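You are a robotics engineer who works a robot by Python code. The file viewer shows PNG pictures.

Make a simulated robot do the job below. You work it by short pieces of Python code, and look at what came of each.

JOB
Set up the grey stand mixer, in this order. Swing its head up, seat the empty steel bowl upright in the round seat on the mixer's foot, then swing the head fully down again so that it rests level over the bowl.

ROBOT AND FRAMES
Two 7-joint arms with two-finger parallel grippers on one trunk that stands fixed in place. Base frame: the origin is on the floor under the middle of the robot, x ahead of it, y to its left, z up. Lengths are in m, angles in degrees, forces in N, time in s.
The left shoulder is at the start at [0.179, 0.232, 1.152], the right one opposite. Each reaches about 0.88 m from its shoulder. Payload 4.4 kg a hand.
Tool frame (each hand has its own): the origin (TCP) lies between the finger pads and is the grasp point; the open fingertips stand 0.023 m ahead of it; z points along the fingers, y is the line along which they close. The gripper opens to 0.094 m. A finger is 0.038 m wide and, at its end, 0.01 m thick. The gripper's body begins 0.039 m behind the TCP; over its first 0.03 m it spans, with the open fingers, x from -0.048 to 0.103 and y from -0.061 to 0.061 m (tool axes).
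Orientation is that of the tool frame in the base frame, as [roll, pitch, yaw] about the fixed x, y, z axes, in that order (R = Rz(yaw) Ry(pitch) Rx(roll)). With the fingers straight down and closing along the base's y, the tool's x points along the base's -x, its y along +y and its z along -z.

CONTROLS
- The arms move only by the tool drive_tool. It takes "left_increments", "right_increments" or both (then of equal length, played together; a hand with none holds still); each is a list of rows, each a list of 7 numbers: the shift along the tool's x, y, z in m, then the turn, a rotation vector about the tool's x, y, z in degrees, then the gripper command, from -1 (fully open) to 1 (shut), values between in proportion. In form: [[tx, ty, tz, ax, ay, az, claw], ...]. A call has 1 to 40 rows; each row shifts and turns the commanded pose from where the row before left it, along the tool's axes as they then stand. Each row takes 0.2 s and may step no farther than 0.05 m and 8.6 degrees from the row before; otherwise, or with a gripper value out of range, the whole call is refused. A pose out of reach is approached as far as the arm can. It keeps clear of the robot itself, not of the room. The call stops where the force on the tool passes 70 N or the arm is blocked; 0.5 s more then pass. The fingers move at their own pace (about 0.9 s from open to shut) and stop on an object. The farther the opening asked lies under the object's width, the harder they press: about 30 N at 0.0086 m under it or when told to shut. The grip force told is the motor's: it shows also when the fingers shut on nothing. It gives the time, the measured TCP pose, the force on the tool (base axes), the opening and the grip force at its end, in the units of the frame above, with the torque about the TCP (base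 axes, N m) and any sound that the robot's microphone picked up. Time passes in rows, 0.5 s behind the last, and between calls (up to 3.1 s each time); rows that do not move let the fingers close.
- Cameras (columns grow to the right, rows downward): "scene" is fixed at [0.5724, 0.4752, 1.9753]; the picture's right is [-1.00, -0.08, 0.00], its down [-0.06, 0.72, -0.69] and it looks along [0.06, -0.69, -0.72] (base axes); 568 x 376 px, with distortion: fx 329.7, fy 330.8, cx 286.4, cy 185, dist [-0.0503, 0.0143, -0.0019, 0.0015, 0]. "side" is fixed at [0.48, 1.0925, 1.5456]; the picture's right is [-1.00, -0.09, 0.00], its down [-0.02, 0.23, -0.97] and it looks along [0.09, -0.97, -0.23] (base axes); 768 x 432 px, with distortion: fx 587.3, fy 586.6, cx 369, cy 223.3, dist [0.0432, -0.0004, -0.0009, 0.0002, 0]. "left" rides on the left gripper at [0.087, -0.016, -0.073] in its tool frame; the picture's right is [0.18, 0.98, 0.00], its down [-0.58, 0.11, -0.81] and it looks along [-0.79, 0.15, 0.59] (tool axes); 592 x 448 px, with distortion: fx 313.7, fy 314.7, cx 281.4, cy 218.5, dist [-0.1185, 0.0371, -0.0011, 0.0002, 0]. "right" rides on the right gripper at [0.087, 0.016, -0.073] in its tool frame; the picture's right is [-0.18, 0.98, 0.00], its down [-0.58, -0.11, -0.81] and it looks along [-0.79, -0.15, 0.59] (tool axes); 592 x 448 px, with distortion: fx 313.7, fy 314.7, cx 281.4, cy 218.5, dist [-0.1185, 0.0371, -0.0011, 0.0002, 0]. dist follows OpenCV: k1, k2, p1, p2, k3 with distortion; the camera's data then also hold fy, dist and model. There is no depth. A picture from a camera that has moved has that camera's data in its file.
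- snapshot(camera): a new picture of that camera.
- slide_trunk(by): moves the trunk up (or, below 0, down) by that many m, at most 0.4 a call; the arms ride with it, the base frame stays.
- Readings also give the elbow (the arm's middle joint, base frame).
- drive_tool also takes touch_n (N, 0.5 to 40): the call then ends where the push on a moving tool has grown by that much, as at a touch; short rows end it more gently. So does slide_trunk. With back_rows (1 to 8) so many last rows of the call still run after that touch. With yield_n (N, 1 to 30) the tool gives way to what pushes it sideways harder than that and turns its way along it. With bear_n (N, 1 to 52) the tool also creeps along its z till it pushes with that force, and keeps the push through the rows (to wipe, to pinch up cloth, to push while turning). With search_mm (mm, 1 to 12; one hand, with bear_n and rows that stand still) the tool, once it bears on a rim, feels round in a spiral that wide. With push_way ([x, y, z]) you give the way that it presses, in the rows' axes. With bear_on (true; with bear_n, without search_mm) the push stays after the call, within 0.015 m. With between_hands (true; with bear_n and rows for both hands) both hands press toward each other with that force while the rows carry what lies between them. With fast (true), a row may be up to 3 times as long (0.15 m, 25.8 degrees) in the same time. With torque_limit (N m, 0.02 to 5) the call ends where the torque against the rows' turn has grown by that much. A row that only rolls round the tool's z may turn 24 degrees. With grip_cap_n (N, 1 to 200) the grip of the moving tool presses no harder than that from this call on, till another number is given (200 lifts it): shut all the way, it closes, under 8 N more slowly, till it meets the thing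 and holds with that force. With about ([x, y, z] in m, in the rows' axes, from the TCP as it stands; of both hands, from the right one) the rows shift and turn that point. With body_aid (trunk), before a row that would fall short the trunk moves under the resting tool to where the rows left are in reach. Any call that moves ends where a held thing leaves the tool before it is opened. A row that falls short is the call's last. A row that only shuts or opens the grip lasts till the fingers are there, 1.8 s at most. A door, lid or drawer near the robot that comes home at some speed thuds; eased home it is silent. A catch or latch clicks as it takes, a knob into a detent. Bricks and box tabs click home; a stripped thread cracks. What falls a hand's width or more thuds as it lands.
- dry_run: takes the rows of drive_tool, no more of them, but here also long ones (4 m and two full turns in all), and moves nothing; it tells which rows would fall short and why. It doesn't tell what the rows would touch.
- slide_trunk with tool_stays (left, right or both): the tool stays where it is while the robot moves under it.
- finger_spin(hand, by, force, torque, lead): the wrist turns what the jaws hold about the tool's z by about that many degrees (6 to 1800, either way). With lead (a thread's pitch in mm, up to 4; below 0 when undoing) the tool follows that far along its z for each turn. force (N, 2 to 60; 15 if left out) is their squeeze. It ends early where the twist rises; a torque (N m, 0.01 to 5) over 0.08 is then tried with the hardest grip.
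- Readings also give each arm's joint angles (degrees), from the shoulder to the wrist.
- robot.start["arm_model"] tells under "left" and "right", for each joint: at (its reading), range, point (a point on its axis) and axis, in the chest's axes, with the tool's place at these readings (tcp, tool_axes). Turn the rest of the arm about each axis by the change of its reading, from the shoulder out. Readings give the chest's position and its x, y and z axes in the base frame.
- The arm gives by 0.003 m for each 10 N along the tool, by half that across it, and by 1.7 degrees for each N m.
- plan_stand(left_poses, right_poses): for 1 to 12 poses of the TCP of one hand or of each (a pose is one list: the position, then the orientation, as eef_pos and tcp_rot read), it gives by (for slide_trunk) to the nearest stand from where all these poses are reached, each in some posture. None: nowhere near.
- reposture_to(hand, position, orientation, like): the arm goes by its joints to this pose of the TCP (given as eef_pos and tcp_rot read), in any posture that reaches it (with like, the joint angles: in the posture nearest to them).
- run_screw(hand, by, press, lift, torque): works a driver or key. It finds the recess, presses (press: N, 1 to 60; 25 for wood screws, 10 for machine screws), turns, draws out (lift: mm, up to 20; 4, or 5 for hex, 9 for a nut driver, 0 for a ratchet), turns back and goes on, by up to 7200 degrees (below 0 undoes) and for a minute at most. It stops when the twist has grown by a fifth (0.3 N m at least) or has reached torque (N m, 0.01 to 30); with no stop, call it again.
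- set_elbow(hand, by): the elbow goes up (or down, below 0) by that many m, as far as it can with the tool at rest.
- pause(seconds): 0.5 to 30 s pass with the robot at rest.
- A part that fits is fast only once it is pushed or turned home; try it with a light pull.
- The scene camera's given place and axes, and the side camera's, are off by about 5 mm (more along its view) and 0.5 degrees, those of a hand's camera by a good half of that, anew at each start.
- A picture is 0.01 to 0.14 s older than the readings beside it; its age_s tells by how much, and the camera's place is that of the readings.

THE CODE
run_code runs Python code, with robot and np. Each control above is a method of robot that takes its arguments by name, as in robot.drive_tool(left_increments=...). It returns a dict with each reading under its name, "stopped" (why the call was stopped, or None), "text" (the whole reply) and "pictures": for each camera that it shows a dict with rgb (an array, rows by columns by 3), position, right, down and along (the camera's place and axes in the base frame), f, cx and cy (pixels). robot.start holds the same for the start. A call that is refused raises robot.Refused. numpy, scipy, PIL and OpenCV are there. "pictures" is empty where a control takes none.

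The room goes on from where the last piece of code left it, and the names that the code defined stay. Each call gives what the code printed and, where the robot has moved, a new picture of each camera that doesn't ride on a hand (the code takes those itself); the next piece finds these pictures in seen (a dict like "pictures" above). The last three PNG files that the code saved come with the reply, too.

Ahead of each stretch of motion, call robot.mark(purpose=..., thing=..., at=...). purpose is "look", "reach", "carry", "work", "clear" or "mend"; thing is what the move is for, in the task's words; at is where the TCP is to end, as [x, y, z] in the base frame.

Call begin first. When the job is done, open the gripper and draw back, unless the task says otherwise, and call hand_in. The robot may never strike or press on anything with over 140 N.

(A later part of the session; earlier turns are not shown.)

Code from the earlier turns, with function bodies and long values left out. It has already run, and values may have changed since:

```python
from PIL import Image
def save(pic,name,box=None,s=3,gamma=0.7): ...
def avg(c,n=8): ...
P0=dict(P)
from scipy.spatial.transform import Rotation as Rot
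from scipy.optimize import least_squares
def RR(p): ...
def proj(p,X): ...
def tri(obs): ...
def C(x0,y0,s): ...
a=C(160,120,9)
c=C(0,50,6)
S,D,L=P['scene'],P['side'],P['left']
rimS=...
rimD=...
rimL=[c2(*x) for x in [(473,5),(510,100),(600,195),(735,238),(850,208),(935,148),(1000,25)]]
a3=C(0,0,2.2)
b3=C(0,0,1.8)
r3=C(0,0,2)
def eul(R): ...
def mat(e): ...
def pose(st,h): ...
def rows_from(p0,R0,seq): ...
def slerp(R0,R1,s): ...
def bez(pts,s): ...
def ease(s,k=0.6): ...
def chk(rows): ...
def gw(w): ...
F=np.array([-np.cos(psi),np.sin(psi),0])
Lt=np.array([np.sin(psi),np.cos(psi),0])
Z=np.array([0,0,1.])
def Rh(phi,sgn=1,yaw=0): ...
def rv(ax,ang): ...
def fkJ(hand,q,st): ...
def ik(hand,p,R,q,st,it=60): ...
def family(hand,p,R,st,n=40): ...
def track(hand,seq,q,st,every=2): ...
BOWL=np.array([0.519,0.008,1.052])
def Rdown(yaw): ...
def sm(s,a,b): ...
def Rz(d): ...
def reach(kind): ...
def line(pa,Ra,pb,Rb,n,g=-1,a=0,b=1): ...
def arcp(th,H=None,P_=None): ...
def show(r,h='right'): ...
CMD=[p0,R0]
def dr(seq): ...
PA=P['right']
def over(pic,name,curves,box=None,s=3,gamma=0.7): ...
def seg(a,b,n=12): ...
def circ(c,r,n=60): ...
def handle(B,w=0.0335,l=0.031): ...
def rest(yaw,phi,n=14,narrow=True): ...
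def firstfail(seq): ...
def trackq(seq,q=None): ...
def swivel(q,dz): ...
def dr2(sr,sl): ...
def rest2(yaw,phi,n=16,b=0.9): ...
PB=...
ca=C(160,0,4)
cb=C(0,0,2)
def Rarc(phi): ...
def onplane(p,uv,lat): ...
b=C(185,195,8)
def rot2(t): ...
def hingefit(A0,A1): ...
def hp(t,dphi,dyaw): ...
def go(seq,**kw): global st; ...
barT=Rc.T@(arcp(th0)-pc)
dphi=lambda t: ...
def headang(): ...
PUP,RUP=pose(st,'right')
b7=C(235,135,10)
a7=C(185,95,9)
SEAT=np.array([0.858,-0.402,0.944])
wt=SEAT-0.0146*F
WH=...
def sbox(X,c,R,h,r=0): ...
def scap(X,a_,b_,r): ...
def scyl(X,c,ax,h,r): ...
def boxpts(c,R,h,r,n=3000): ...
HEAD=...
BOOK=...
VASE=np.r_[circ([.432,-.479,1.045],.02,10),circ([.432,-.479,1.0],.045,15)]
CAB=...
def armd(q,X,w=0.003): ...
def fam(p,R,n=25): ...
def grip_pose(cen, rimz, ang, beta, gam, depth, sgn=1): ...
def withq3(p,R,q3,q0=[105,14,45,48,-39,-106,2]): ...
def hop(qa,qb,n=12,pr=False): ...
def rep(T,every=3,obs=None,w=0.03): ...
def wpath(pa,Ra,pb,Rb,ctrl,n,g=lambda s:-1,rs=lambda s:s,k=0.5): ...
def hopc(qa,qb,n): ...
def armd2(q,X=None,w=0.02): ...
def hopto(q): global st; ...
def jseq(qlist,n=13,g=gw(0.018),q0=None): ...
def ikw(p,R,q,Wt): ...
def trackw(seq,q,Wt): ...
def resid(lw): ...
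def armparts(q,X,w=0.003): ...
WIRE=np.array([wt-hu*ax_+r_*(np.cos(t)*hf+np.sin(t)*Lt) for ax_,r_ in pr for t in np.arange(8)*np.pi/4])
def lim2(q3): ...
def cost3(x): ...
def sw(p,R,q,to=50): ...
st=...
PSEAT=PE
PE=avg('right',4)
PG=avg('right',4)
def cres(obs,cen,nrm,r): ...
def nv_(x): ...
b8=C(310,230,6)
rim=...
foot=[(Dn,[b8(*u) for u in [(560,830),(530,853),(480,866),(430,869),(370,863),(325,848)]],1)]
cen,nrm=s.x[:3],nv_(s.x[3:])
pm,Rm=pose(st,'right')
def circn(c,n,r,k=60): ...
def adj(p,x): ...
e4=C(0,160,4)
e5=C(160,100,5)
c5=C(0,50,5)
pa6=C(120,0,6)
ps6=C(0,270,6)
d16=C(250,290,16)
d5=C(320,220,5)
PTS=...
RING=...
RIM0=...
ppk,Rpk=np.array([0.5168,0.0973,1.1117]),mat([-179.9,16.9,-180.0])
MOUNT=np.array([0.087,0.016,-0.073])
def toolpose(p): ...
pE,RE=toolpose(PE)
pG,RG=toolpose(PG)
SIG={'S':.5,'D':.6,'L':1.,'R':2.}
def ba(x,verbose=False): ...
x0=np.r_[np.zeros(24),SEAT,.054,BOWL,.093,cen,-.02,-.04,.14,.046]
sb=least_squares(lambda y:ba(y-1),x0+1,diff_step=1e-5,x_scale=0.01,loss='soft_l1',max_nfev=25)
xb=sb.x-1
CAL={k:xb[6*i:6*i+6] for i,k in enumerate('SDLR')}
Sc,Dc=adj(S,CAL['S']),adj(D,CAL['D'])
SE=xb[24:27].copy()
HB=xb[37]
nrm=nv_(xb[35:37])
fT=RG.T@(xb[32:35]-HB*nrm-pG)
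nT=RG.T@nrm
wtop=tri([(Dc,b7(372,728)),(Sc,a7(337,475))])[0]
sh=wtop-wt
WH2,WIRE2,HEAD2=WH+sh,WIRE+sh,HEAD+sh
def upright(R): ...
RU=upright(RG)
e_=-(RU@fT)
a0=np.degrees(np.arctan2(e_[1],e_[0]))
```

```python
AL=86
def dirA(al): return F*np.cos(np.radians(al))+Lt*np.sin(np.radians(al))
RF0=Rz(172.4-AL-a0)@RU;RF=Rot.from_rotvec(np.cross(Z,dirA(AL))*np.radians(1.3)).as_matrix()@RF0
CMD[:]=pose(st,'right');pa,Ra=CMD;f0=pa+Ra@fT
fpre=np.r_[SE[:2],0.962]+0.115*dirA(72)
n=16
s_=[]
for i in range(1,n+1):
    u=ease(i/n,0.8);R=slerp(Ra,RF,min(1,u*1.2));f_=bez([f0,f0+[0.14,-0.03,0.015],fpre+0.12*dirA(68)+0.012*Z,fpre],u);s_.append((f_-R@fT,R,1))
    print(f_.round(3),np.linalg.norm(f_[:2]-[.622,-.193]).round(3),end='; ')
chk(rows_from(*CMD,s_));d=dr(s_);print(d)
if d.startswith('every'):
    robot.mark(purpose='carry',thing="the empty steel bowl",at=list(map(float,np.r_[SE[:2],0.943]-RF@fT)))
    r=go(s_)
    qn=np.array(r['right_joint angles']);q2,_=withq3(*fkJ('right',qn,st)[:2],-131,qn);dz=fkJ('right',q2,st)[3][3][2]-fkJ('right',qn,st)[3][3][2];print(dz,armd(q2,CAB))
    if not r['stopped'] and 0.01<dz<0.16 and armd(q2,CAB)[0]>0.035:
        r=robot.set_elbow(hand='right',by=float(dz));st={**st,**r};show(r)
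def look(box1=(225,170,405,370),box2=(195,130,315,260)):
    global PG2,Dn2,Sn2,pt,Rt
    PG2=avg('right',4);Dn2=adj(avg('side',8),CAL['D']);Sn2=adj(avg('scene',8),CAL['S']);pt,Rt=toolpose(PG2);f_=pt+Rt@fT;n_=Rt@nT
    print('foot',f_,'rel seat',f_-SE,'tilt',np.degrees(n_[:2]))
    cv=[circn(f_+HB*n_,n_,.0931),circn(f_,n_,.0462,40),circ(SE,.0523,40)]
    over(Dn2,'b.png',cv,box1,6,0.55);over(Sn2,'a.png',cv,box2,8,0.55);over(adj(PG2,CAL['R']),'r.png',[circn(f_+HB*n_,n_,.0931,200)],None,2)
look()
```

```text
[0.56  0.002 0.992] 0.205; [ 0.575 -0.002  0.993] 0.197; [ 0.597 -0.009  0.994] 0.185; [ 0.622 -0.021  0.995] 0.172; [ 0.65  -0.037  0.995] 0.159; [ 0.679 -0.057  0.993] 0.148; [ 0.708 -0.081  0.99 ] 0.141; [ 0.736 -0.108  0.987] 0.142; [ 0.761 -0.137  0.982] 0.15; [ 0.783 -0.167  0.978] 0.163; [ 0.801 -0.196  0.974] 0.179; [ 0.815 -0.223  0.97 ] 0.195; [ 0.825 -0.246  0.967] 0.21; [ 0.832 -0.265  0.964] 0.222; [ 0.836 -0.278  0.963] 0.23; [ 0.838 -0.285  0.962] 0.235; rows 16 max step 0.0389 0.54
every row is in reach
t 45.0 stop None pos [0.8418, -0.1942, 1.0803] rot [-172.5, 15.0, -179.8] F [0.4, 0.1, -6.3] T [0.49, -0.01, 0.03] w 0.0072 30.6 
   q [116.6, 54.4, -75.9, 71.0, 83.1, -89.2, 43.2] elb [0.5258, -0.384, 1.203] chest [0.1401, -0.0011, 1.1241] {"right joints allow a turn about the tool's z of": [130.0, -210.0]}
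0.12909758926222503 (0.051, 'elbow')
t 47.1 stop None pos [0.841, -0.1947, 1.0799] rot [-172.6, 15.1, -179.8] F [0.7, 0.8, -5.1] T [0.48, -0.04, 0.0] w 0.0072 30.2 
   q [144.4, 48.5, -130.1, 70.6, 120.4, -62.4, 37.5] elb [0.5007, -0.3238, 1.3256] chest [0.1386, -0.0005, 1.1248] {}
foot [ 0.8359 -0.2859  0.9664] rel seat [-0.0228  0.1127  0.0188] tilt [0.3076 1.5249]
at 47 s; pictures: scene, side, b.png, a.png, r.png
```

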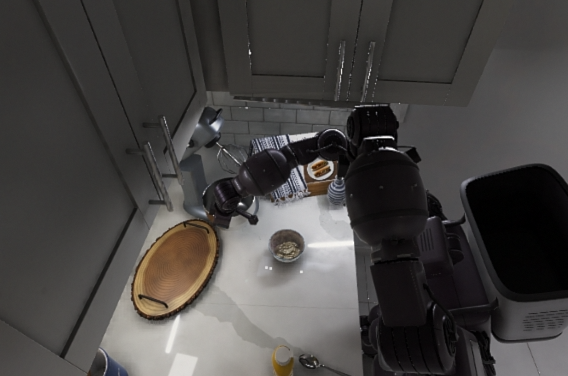

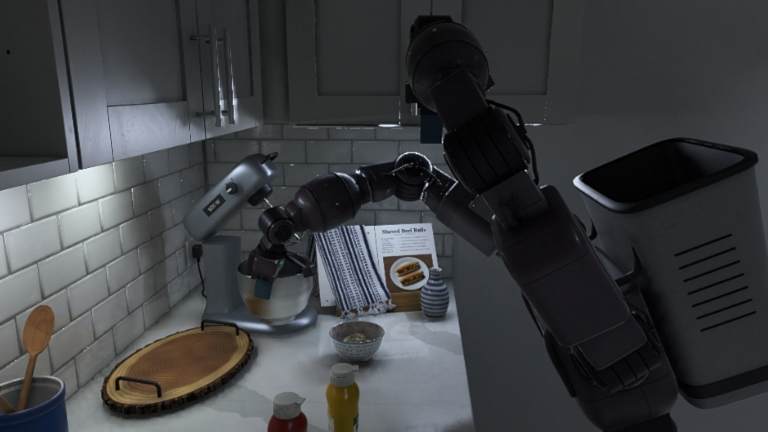

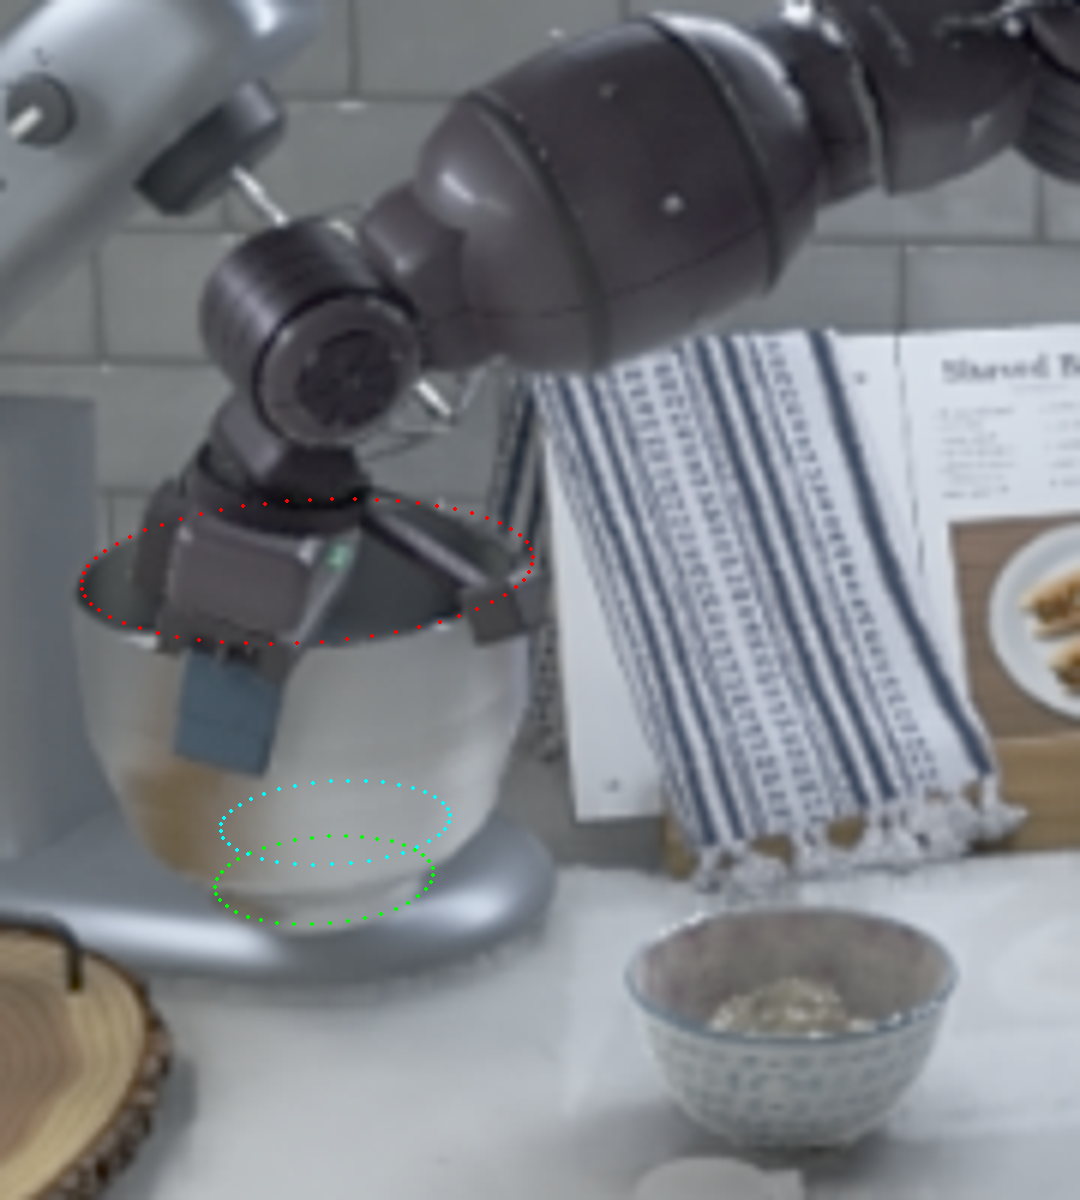

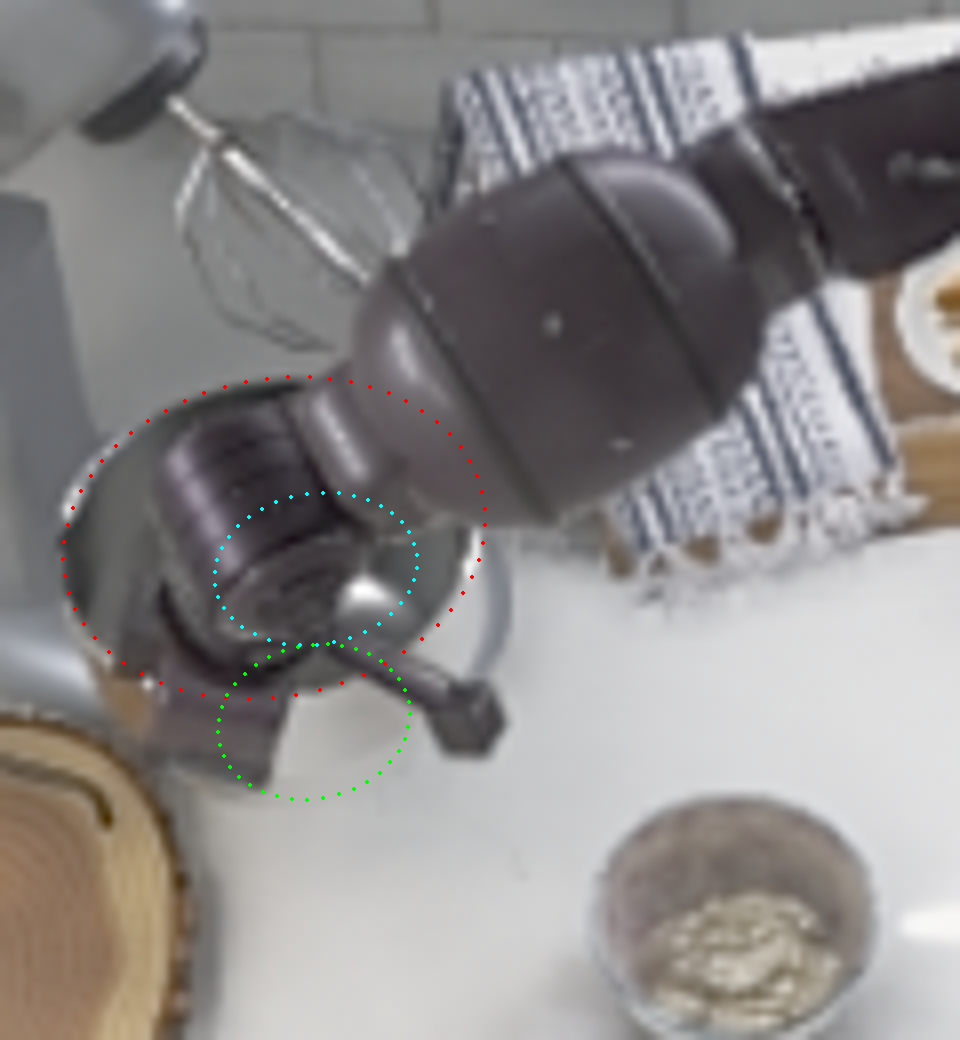

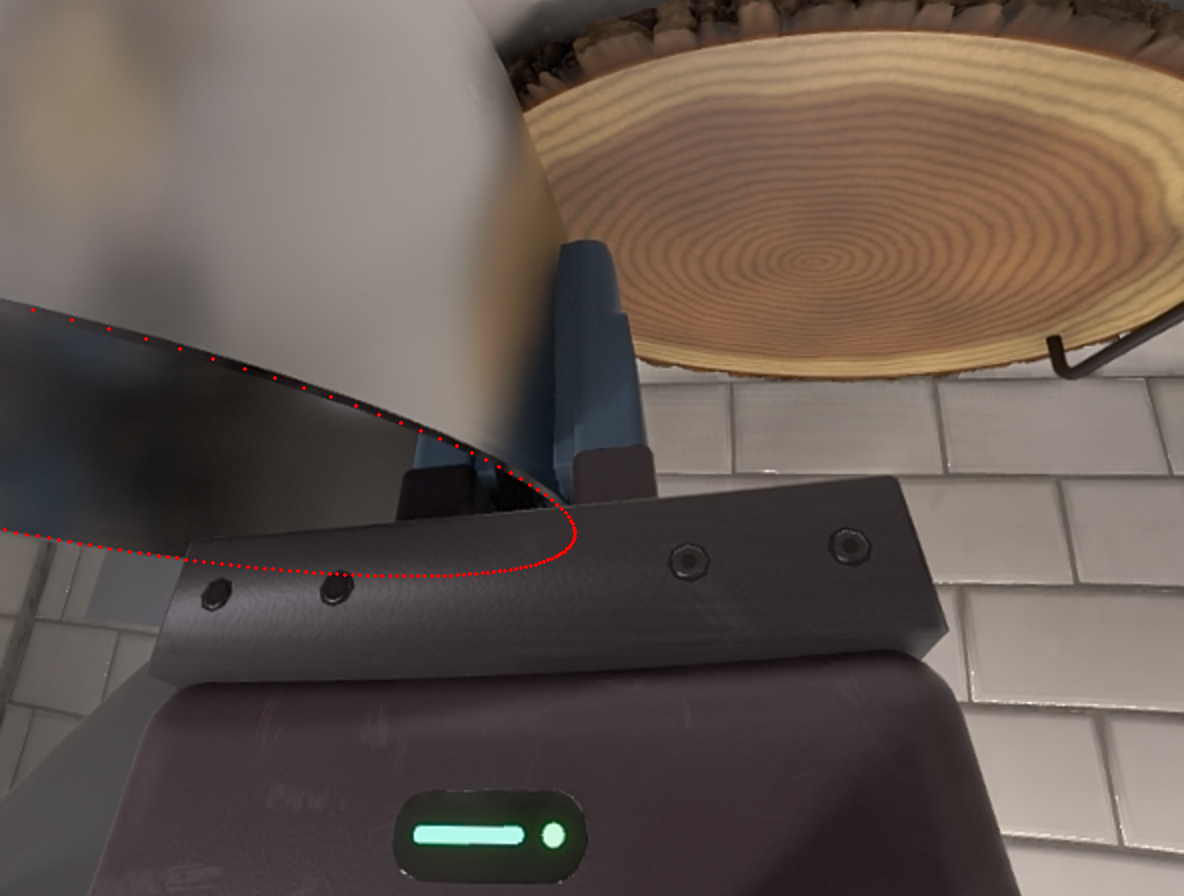

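```python
print(pt,eul(Rt),CMD[0],eul(CMD[1]))
pa,Ra=CMD
dlt=np.r_[SE[:2],0.9585]-np.array([0.8378,-0.2855,0.963]);pb=pa+dlt;pmid=pa+0.75*dlt
s1=[(pa+(pmid-pa)*u,Ra,1) for u in (0.1,0.3,0.55,0.78,0.93,1)];s2=line(pmid,Ra,pb,Ra,6,1)
d=dr(s1+s2);print(d)
if d.startswith('every'):
    r=go(s1);qn=np.array(r['right_joint angles'])
    qf=trackw(s2,qn,[1,1,2,2,2,2,10])[-1][0];print(qf.round(0),armparts(qf,WH2),armparts(qf,WIRE2))
    if np.linalg.norm(np.array(r['right_force'])-[0,0,-5.4])<2.5 and min(armparts(qf,WIRE2))>=3:
        r=go(s2,touch_n=3.5)
look((225,190,345,345),(195,130,285,235))
```

```text
[ 0.8423 -0.1939  1.0818] [-172.5493   14.953  -179.9236] [ 0.8437 -0.194   1.0778] [-172.7853   15.1804 -179.8247]
every row is in reach
t 48.8 stop None pos [0.856, -0.2802, 1.078] rot [-172.5, 15.0, -179.8] F [0.5, -0.1, -5.4] T [0.5, -0.01, 0.0] w 0.0072 30.4 
   q [138.6, 56.9, -123.1, 67.2, 113.9, -65.9, 30.4] elb [0.4977, -0.3764, 1.2997] chest [0.1406, -0.0004, 1.1244] {"right joints allow a turn about the tool's z of": [150.0, -200.0]}
[ 138.   58. -124.   65.  115.  -65.   26.] [6, 11, 9, 7] [9, 11, 15, 9]
t 50.5 stop None pos [0.8622, -0.3075, 1.0753] rot [-172.5, 15.0, -179.8] F [-0.2, 1.3, -5.3] T [0.48, -0.01, -0.04] w 0.0072 29.7 
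   q [137.1, 58.6, -122.2, 64.9, 113.6, -66.3, 27.0] elb [0.4932, -0.3873, 1.2929] chest [0.1404, -0.0004, 1.1244] {"right joints allow a turn about the tool's z of": [150.0, -200.0]}
foot [ 0.8563 -0.3984  0.9597] rel seat [-0.0024  0.0002  0.0121] tilt [0.439  1.4959]
at 50 s; pictures: scene, side, b.png, a.png, r.png
```

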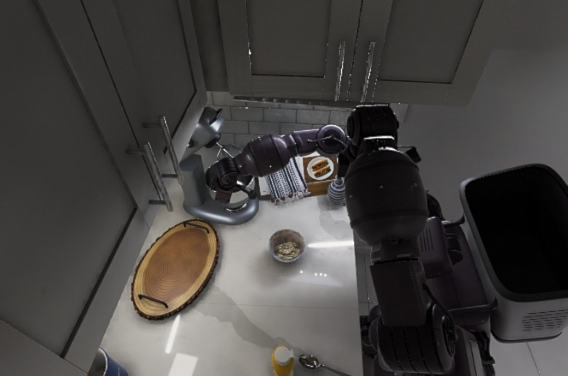

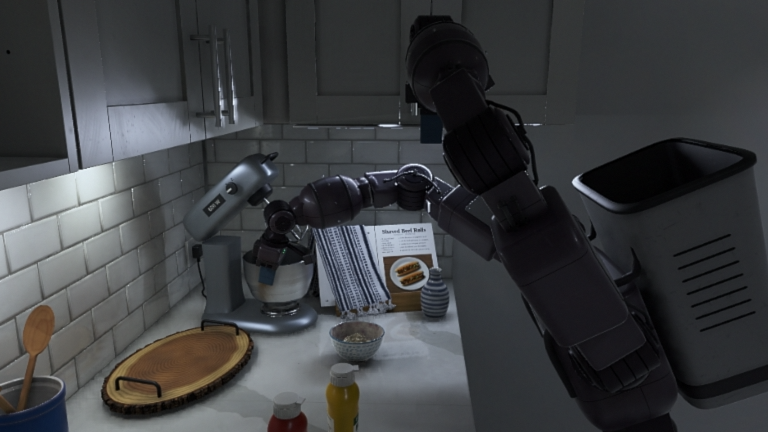

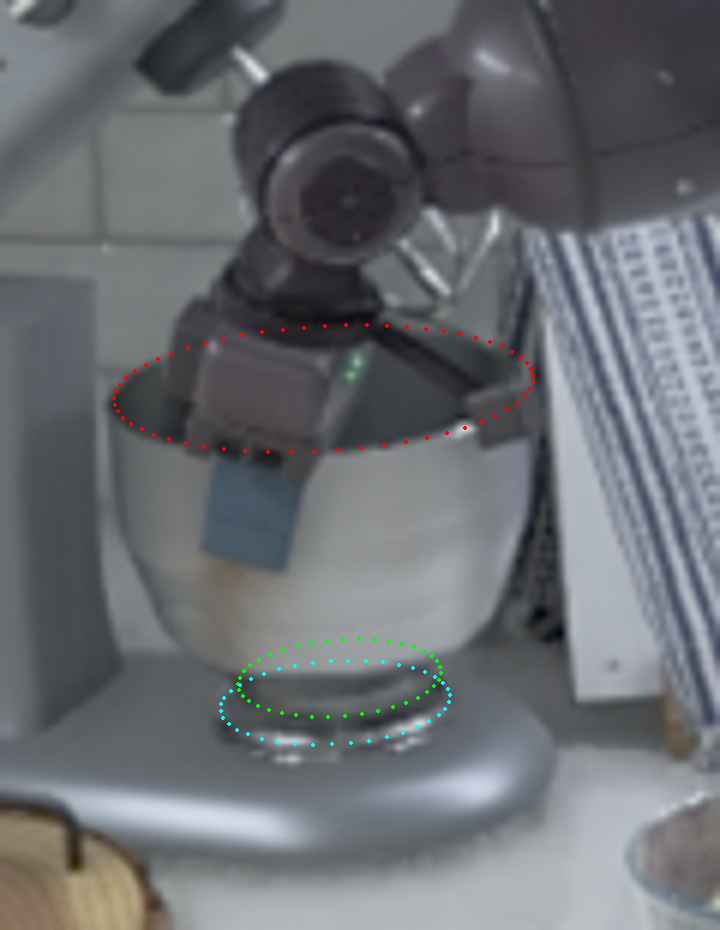

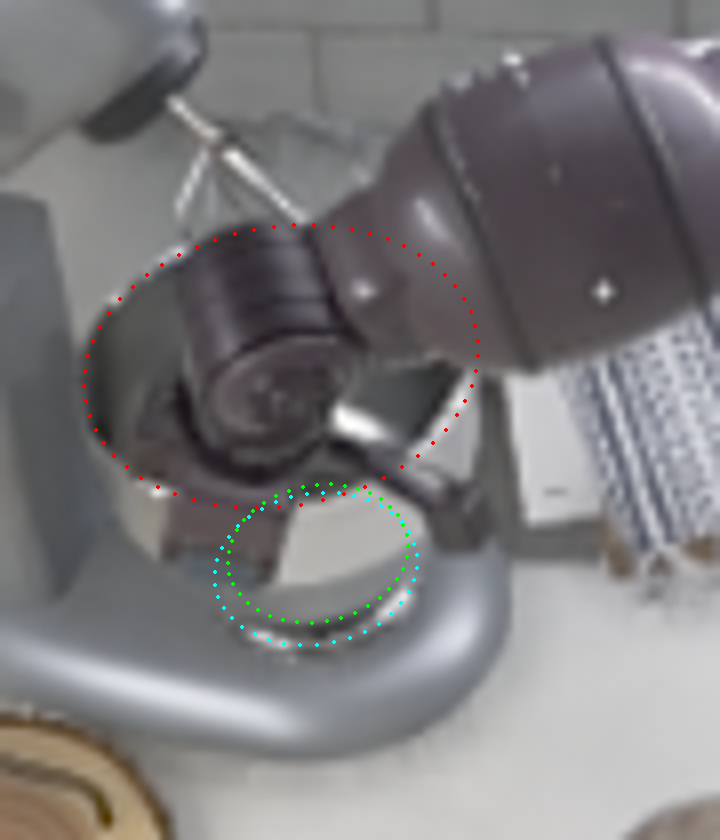

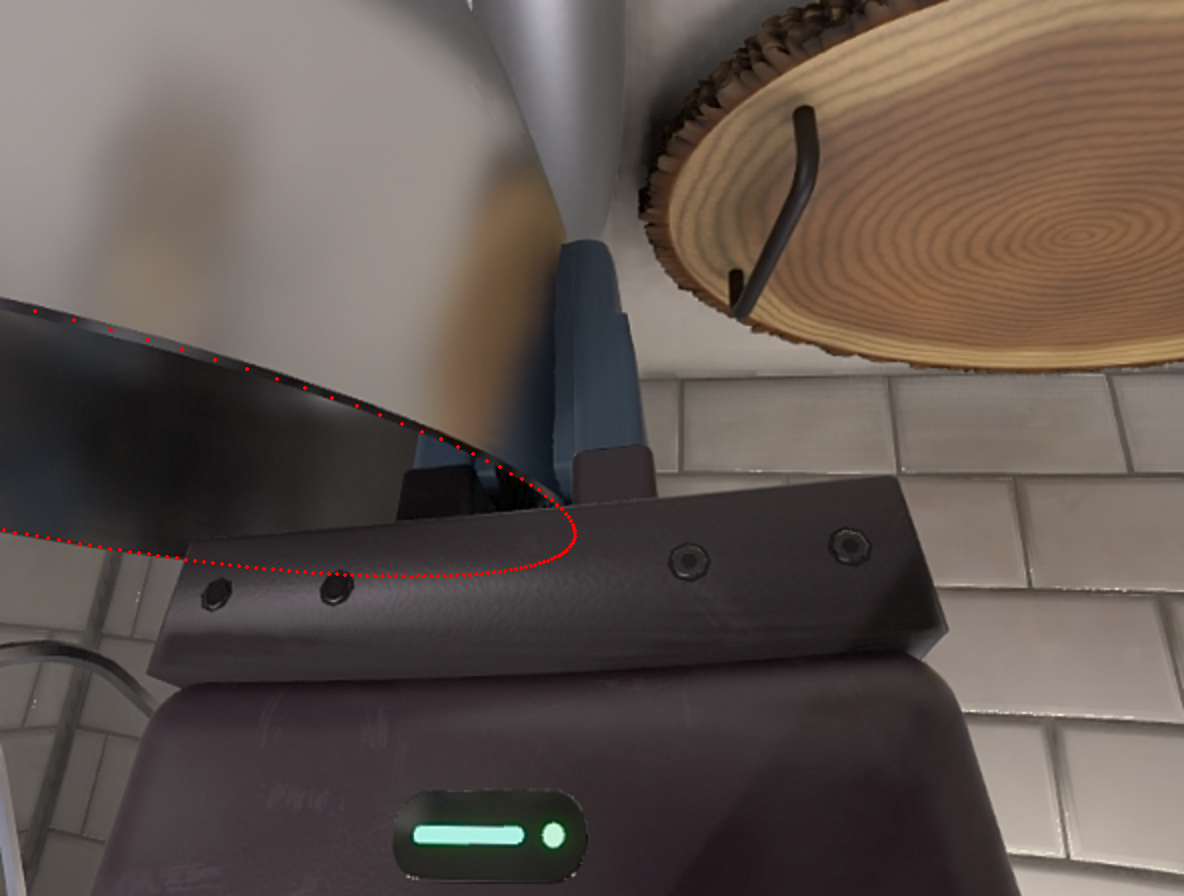

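```python
save(Dn2,'c.png',(250,280,315,330),16,0.55)
pa,Ra=CMD
r=go(line(pa,Ra,pa+[0.0008,0,-0.022],Ra,9,1),touch_n=5)
look((225,190,345,345),(195,130,285,235))
save(Dn2,'c2.png',(250,280,315,330),16,0.55)
I=Image.new('RGB',(1040,1600));I.paste(Image.open('c.png'),(0,0));I.paste(Image.open('c2.png'),(0,800));I.resize((780,1200)).save('c3.png');Image.open('a.png').save('a.png');Image.open('r.png').save('r.png')
```

```text
t 52.5 stop stopped in row 8 (right hand): the force on the tool changed by as much as was asked; the commanded pose now lies on the row's line, as far along as the tool got pos [0.8619, -0.3068, 1.0628] rot [-172.4, 15.0, -179.8] F [0.8, 0.5, -3.4] T [0.49, -0.05, 0.02] w 0.0071 29.8 
   q [136.6, 58.2, -123.3, 65.5, 113.8, -64.7, 27.5] elb [0.4977, -0.3883, 1.2886] chest [0.1401, -0.0001, 1.1245] {"right joints allow a turn about the tool's z of": [150.0, -200.0], 'stopped in row 8 (right hand)': "the force on the tool changed by as much as was asked; the commanded pose now lies on the row's line, as far along as the tool got"}
foot [ 0.8555 -0.3986  0.9482] rel seat [-0.0032  0.      0.0006] tilt [0.3844 1.6268]
at 53 s; pictures: scene, side, c3.png, a.png, r.png
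```

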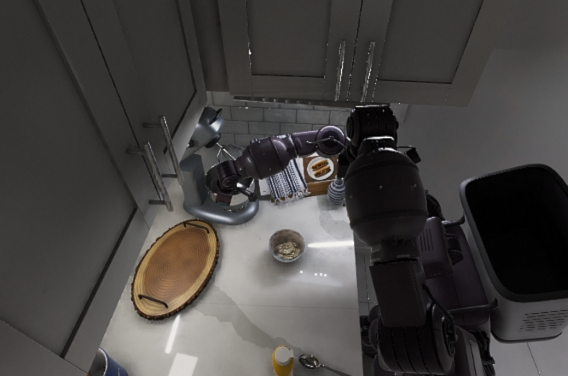

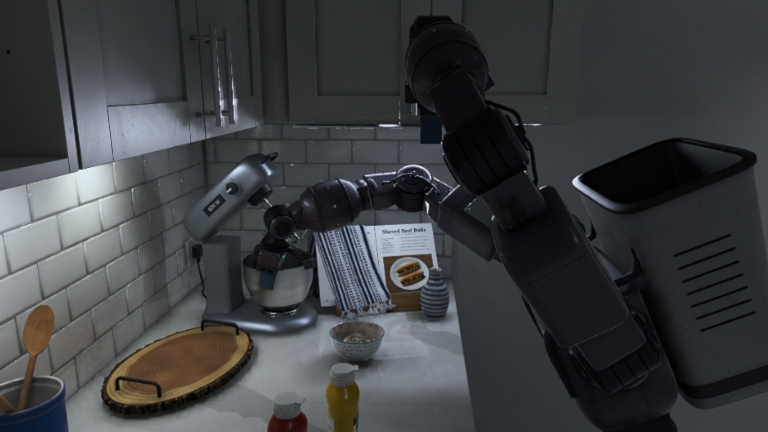

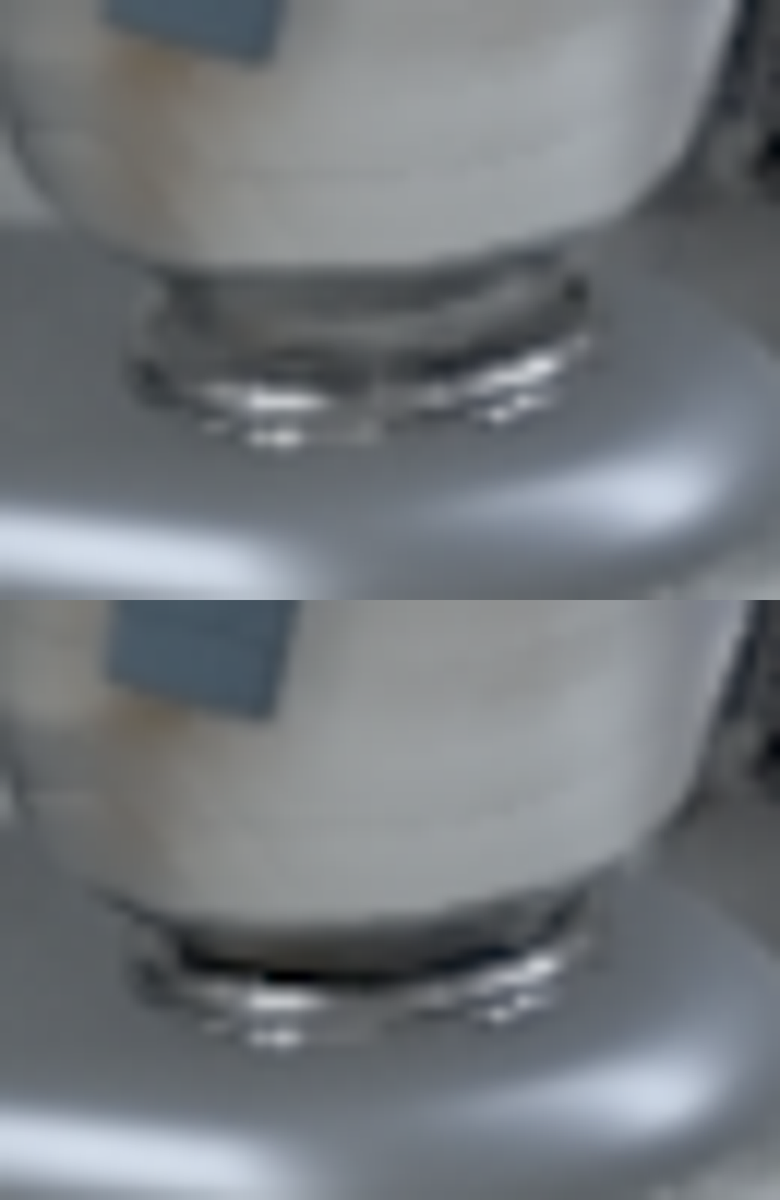

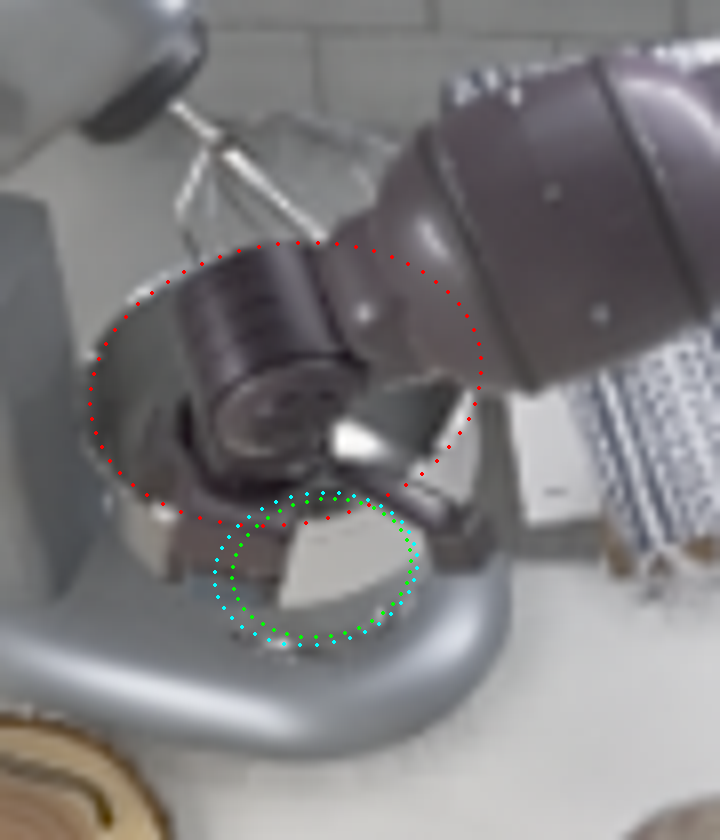

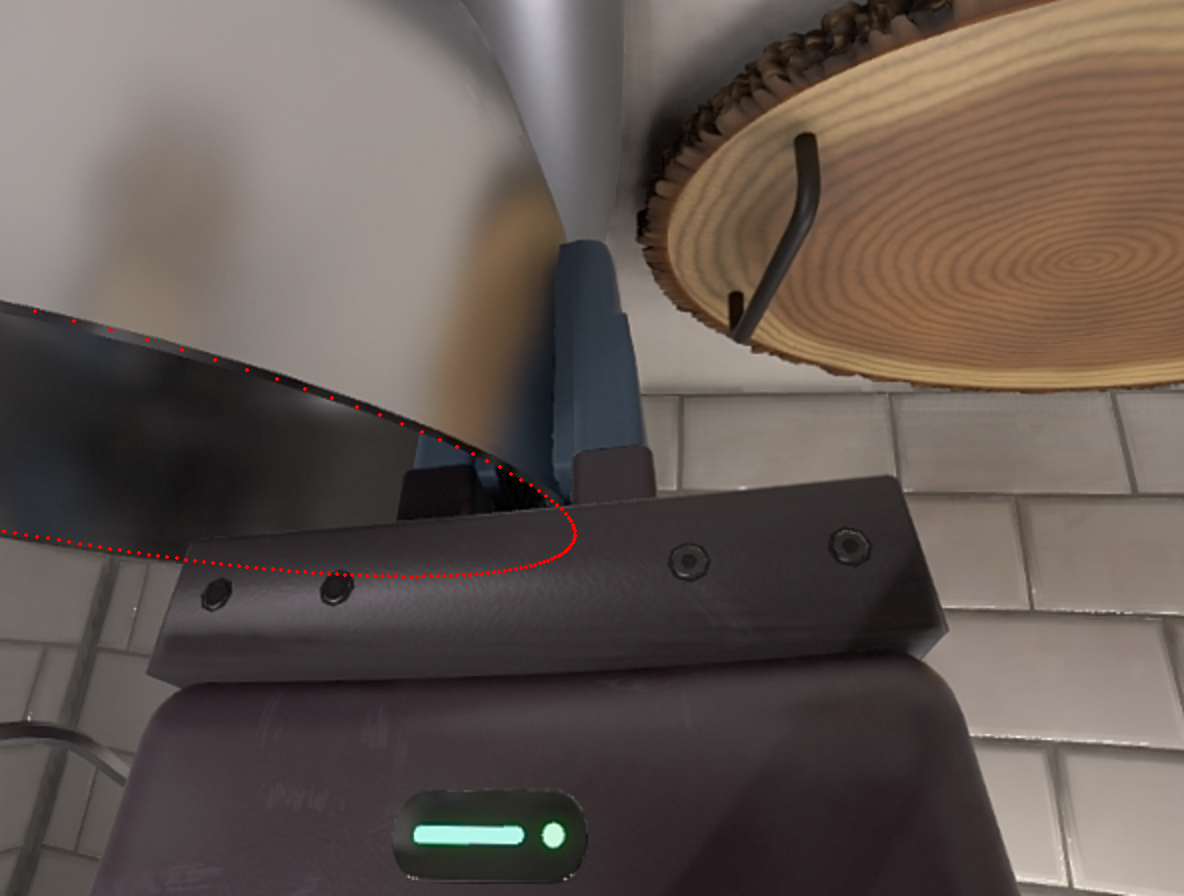

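```python
pa,Ra=CMD;qn=np.array(st['right_joint angles']);e=dirA(AL);tax=np.cross(Z,e)
WALL=np.vstack([circ(np.r_[SE[:2],z],r_,240) for z in np.arange(1.086,1.025,-0.005) for r_ in (0.090-(1.086-z)*0.04,0.093-(1.086-z)*0.04)])
def fingd(p,R,w,X):
    return round(float(min([sbox(X,p+R@[0,s*(w/2+0.0065),-0.008],R,[0.019,0.0065,0.031]).min() for s in (1,-1)]+[sbox(X,p-0.0625*R[:,2],R,[0.031,0.041,0.0235]).min()])),4)
def outp(o,h,t,w): return (pa+o*e+h*Z,Rot.from_rotvec(tax*np.radians(t)).as_matrix()@Ra,gw(w))
outs=[(0,0,0,.046),(0.005,0.005,1,.046),(0.009,0.016,4,.046),(0.013,0.032,8,.046),(0.019,0.05,12,.046),(0.032,0.068,15,.046)]
so_=[outp(*o) for o in outs]
for (p,R,g),(q,_,_),o in zip(so_,trackw(so_,qn,[1,1,2,2,2,2,10]),outs): print(o,'wall',fingd(p,R,o[3],WALL),armparts(q,WH2,o[3]),armd(q,HEAD2),armd(q,CAB),q.round(0))
# handle, from the first grip
BUP=PUP+RUP@barT;print('bar',BUP,arcp(42.4))
def hpose(t,phi,back=0.006,yaw=0):
    R=Rh(phi,-1,0);R=R@Rot.from_euler('y',yaw,degrees=True).as_matrix();return arcp(t)-back*R[:,2],R
OB3=np.r_[CAB[CAB[:,1]<-0.2],BOOK,VASE,circ([.622,-.193,.975],.066,30),circ(np.r_[SE[:2],1.086],.093,40)]
for t,phi,bk in [(42.4,-5,.06),(42.4,-5,.006),(20,0,.006),(0,0,.006),(0,0,.08)]:
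    p,R=hpose(t,phi,bk);print(t,bk)
    for q3 in (-30,-55,-80):
        q,ok=withq3(p,R,q3,[100,80,-50,90,15,-45,-20]);print('    ',q.round(0),fkJ('right',q,st)[3][3].round(2),armd(q,OB3,0.02))
```

```text
(0, 0, 0, 0.046) wall 0.0075 [12, 14, 4, 5] (0.072, 'wrist') (0.077, 'elbow') [ 137.   58. -123.   66.  114.  -65.   28.]
(0.005, 0.005, 1, 0.046) wall 0.01 [15, 20, 14, 11] (0.074, 'wrist') (0.075, 'elbow') [ 137.   58. -123.   65.  113.  -66.   28.]
(0.009, 0.016, 4, 0.046) wall 0.0085 [17, 27, 30, 21] (0.078, 'wrist') (0.07, 'elbow') [ 138.   57. -123.   65.  111.  -68.   29.]
(0.013, 0.032, 8, 0.046) wall 0.0076 [22, 33, 51, 35] (0.083, 'bulge') (0.064, 'elbow') [ 139.   55. -123.   64.  108.  -71.   29.]
(0.019, 0.05, 12, 0.046) wall 0.0127 [26, 44, 74, 53] (0.087, 'bulge') (0.06, 'elbow') [ 140.   54. -123.   63.  106.  -75.   30.]
(0.032, 0.068, 15, 0.046) wall 0.0285 [37, 65, 101, 73] (0.094, 'bulge') (0.059, 'elbow') [ 141.   51. -122.   61.  104.  -78.   30.]
bar [ 0.8657 -0.4027  1.3728] [ 0.8648 -0.4018  1.3717]
42.4 0.06
     [ 92.  81. -30.  96.  28. -53. -36.] [ 0.4  -0.54  1.17] (0.031, 'body')
     [108.  89. -55.  97.  28. -47. -23.] [ 0.38 -0.55  1.22] (0.031, 'body')
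     [127.  91. -80.  97.  27. -44. -14.] [ 0.36 -0.55  1.26] (0.031, 'body')
42.4 0.006
     [ 96.  73. -30.  84.  27. -48. -44.] [ 0.44 -0.51  1.16] (0.027, 'body')
     [110.  81. -55.  85.  29. -43. -29.] [ 0.42 -0.52  1.22] (0.027, 'body')
     [126.  85. -80.  85.  28. -38. -17.] [ 0.4  -0.52  1.26] (0.027, 'body')
20 0.006
     [ 81.  87. -30. 107.  25. -54. -25.] [ 0.37 -0.57  1.16] (0.058, 'elbow')
     [ 99.  94. -55. 107.  24. -49. -14.] [ 0.35 -0.57  1.21] (0.093, 'elbow')
     [119.  96. -80. 108.  22. -47.  -6.] [ 0.34 -0.56  1.24] (0.1, 'bulge')
0 0.006
     [ 65.  91. -30. 117.  10. -53.  -7.] [ 0.32 -0.59  1.14] (0.061, 'fore')
     [ 85.  97. -55. 118.   7. -52.   4.] [ 0.32 -0.58  1.19] (0.067, 'fing')
     [106.  99. -80. 119.   5. -52.  11.] [ 0.32 -0.58  1.22] (0.067, 'fing')
0 0.08
     [ 60. 105. -30. 131.   8. -57.   8.] [ 0.27 -0.6   1.21] (0.081, 'bulge')
     [ 83. 107. -55. 132.   7. -57.  11.] [ 0.27 -0.59  1.22] (0.086, 'bulge')
     [106. 107. -80. 132.   5. -57.  12.] [ 0.27 -0.59  1.23] (0.089, 'bulge')
at 53 s; pictures: none, as the robot has not moved
```

```python
so_+= [(pa+0.055*e+0.085*Z+0.012*F,Rot.from_rotvec(tax*np.radians(15)).as_matrix()@Ra,gw(.046))]
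d=dr(so_);print(d)
if d.startswith('every'):
    robot.mark(purpose='clear',thing="the empty steel bowl",at=list(map(float,so_[-1][0])))
    r=go(so_)
def look2(box1=(185,135,345,345),box2=(180,100,300,235)):
    global PG2,Dn2,Sn2
    PG2=adj(avg('right',4),CAL['R']);Dn2=adj(avg('side',8),CAL['D']);Sn2=adj(avg('scene',8),CAL['S'])
    cv=[circ(np.r_[SE[:2],1.085],.0931,40)]
    over(Dn2,'b.png',cv,box1,6,0.55);over(Sn2,'a.png',cv,box2,8,0.55);save(PG2,'r.png',None,2)
look2()
```

```text
every row is in reach
t 55.2 stop None pos [0.8539, -0.2515, 1.1475] rot [-157.2, 13.5, -175.9] F [-0.8, 0.4, 0.3] T [-0.02, -0.04, 0.01] w 0.0458 0.0 
   q [143.1, 50.6, -121.3, 62.8, 104.7, -80.4, 31.4] elb [0.4992, -0.3335, 1.3247] chest [0.1403, -0.0003, 1.1249] {"right joints allow a turn about the tool's z of": [140.0, -200.0]}
at 55 s; pictures: scene, side, b.png, a.png, r.png
```

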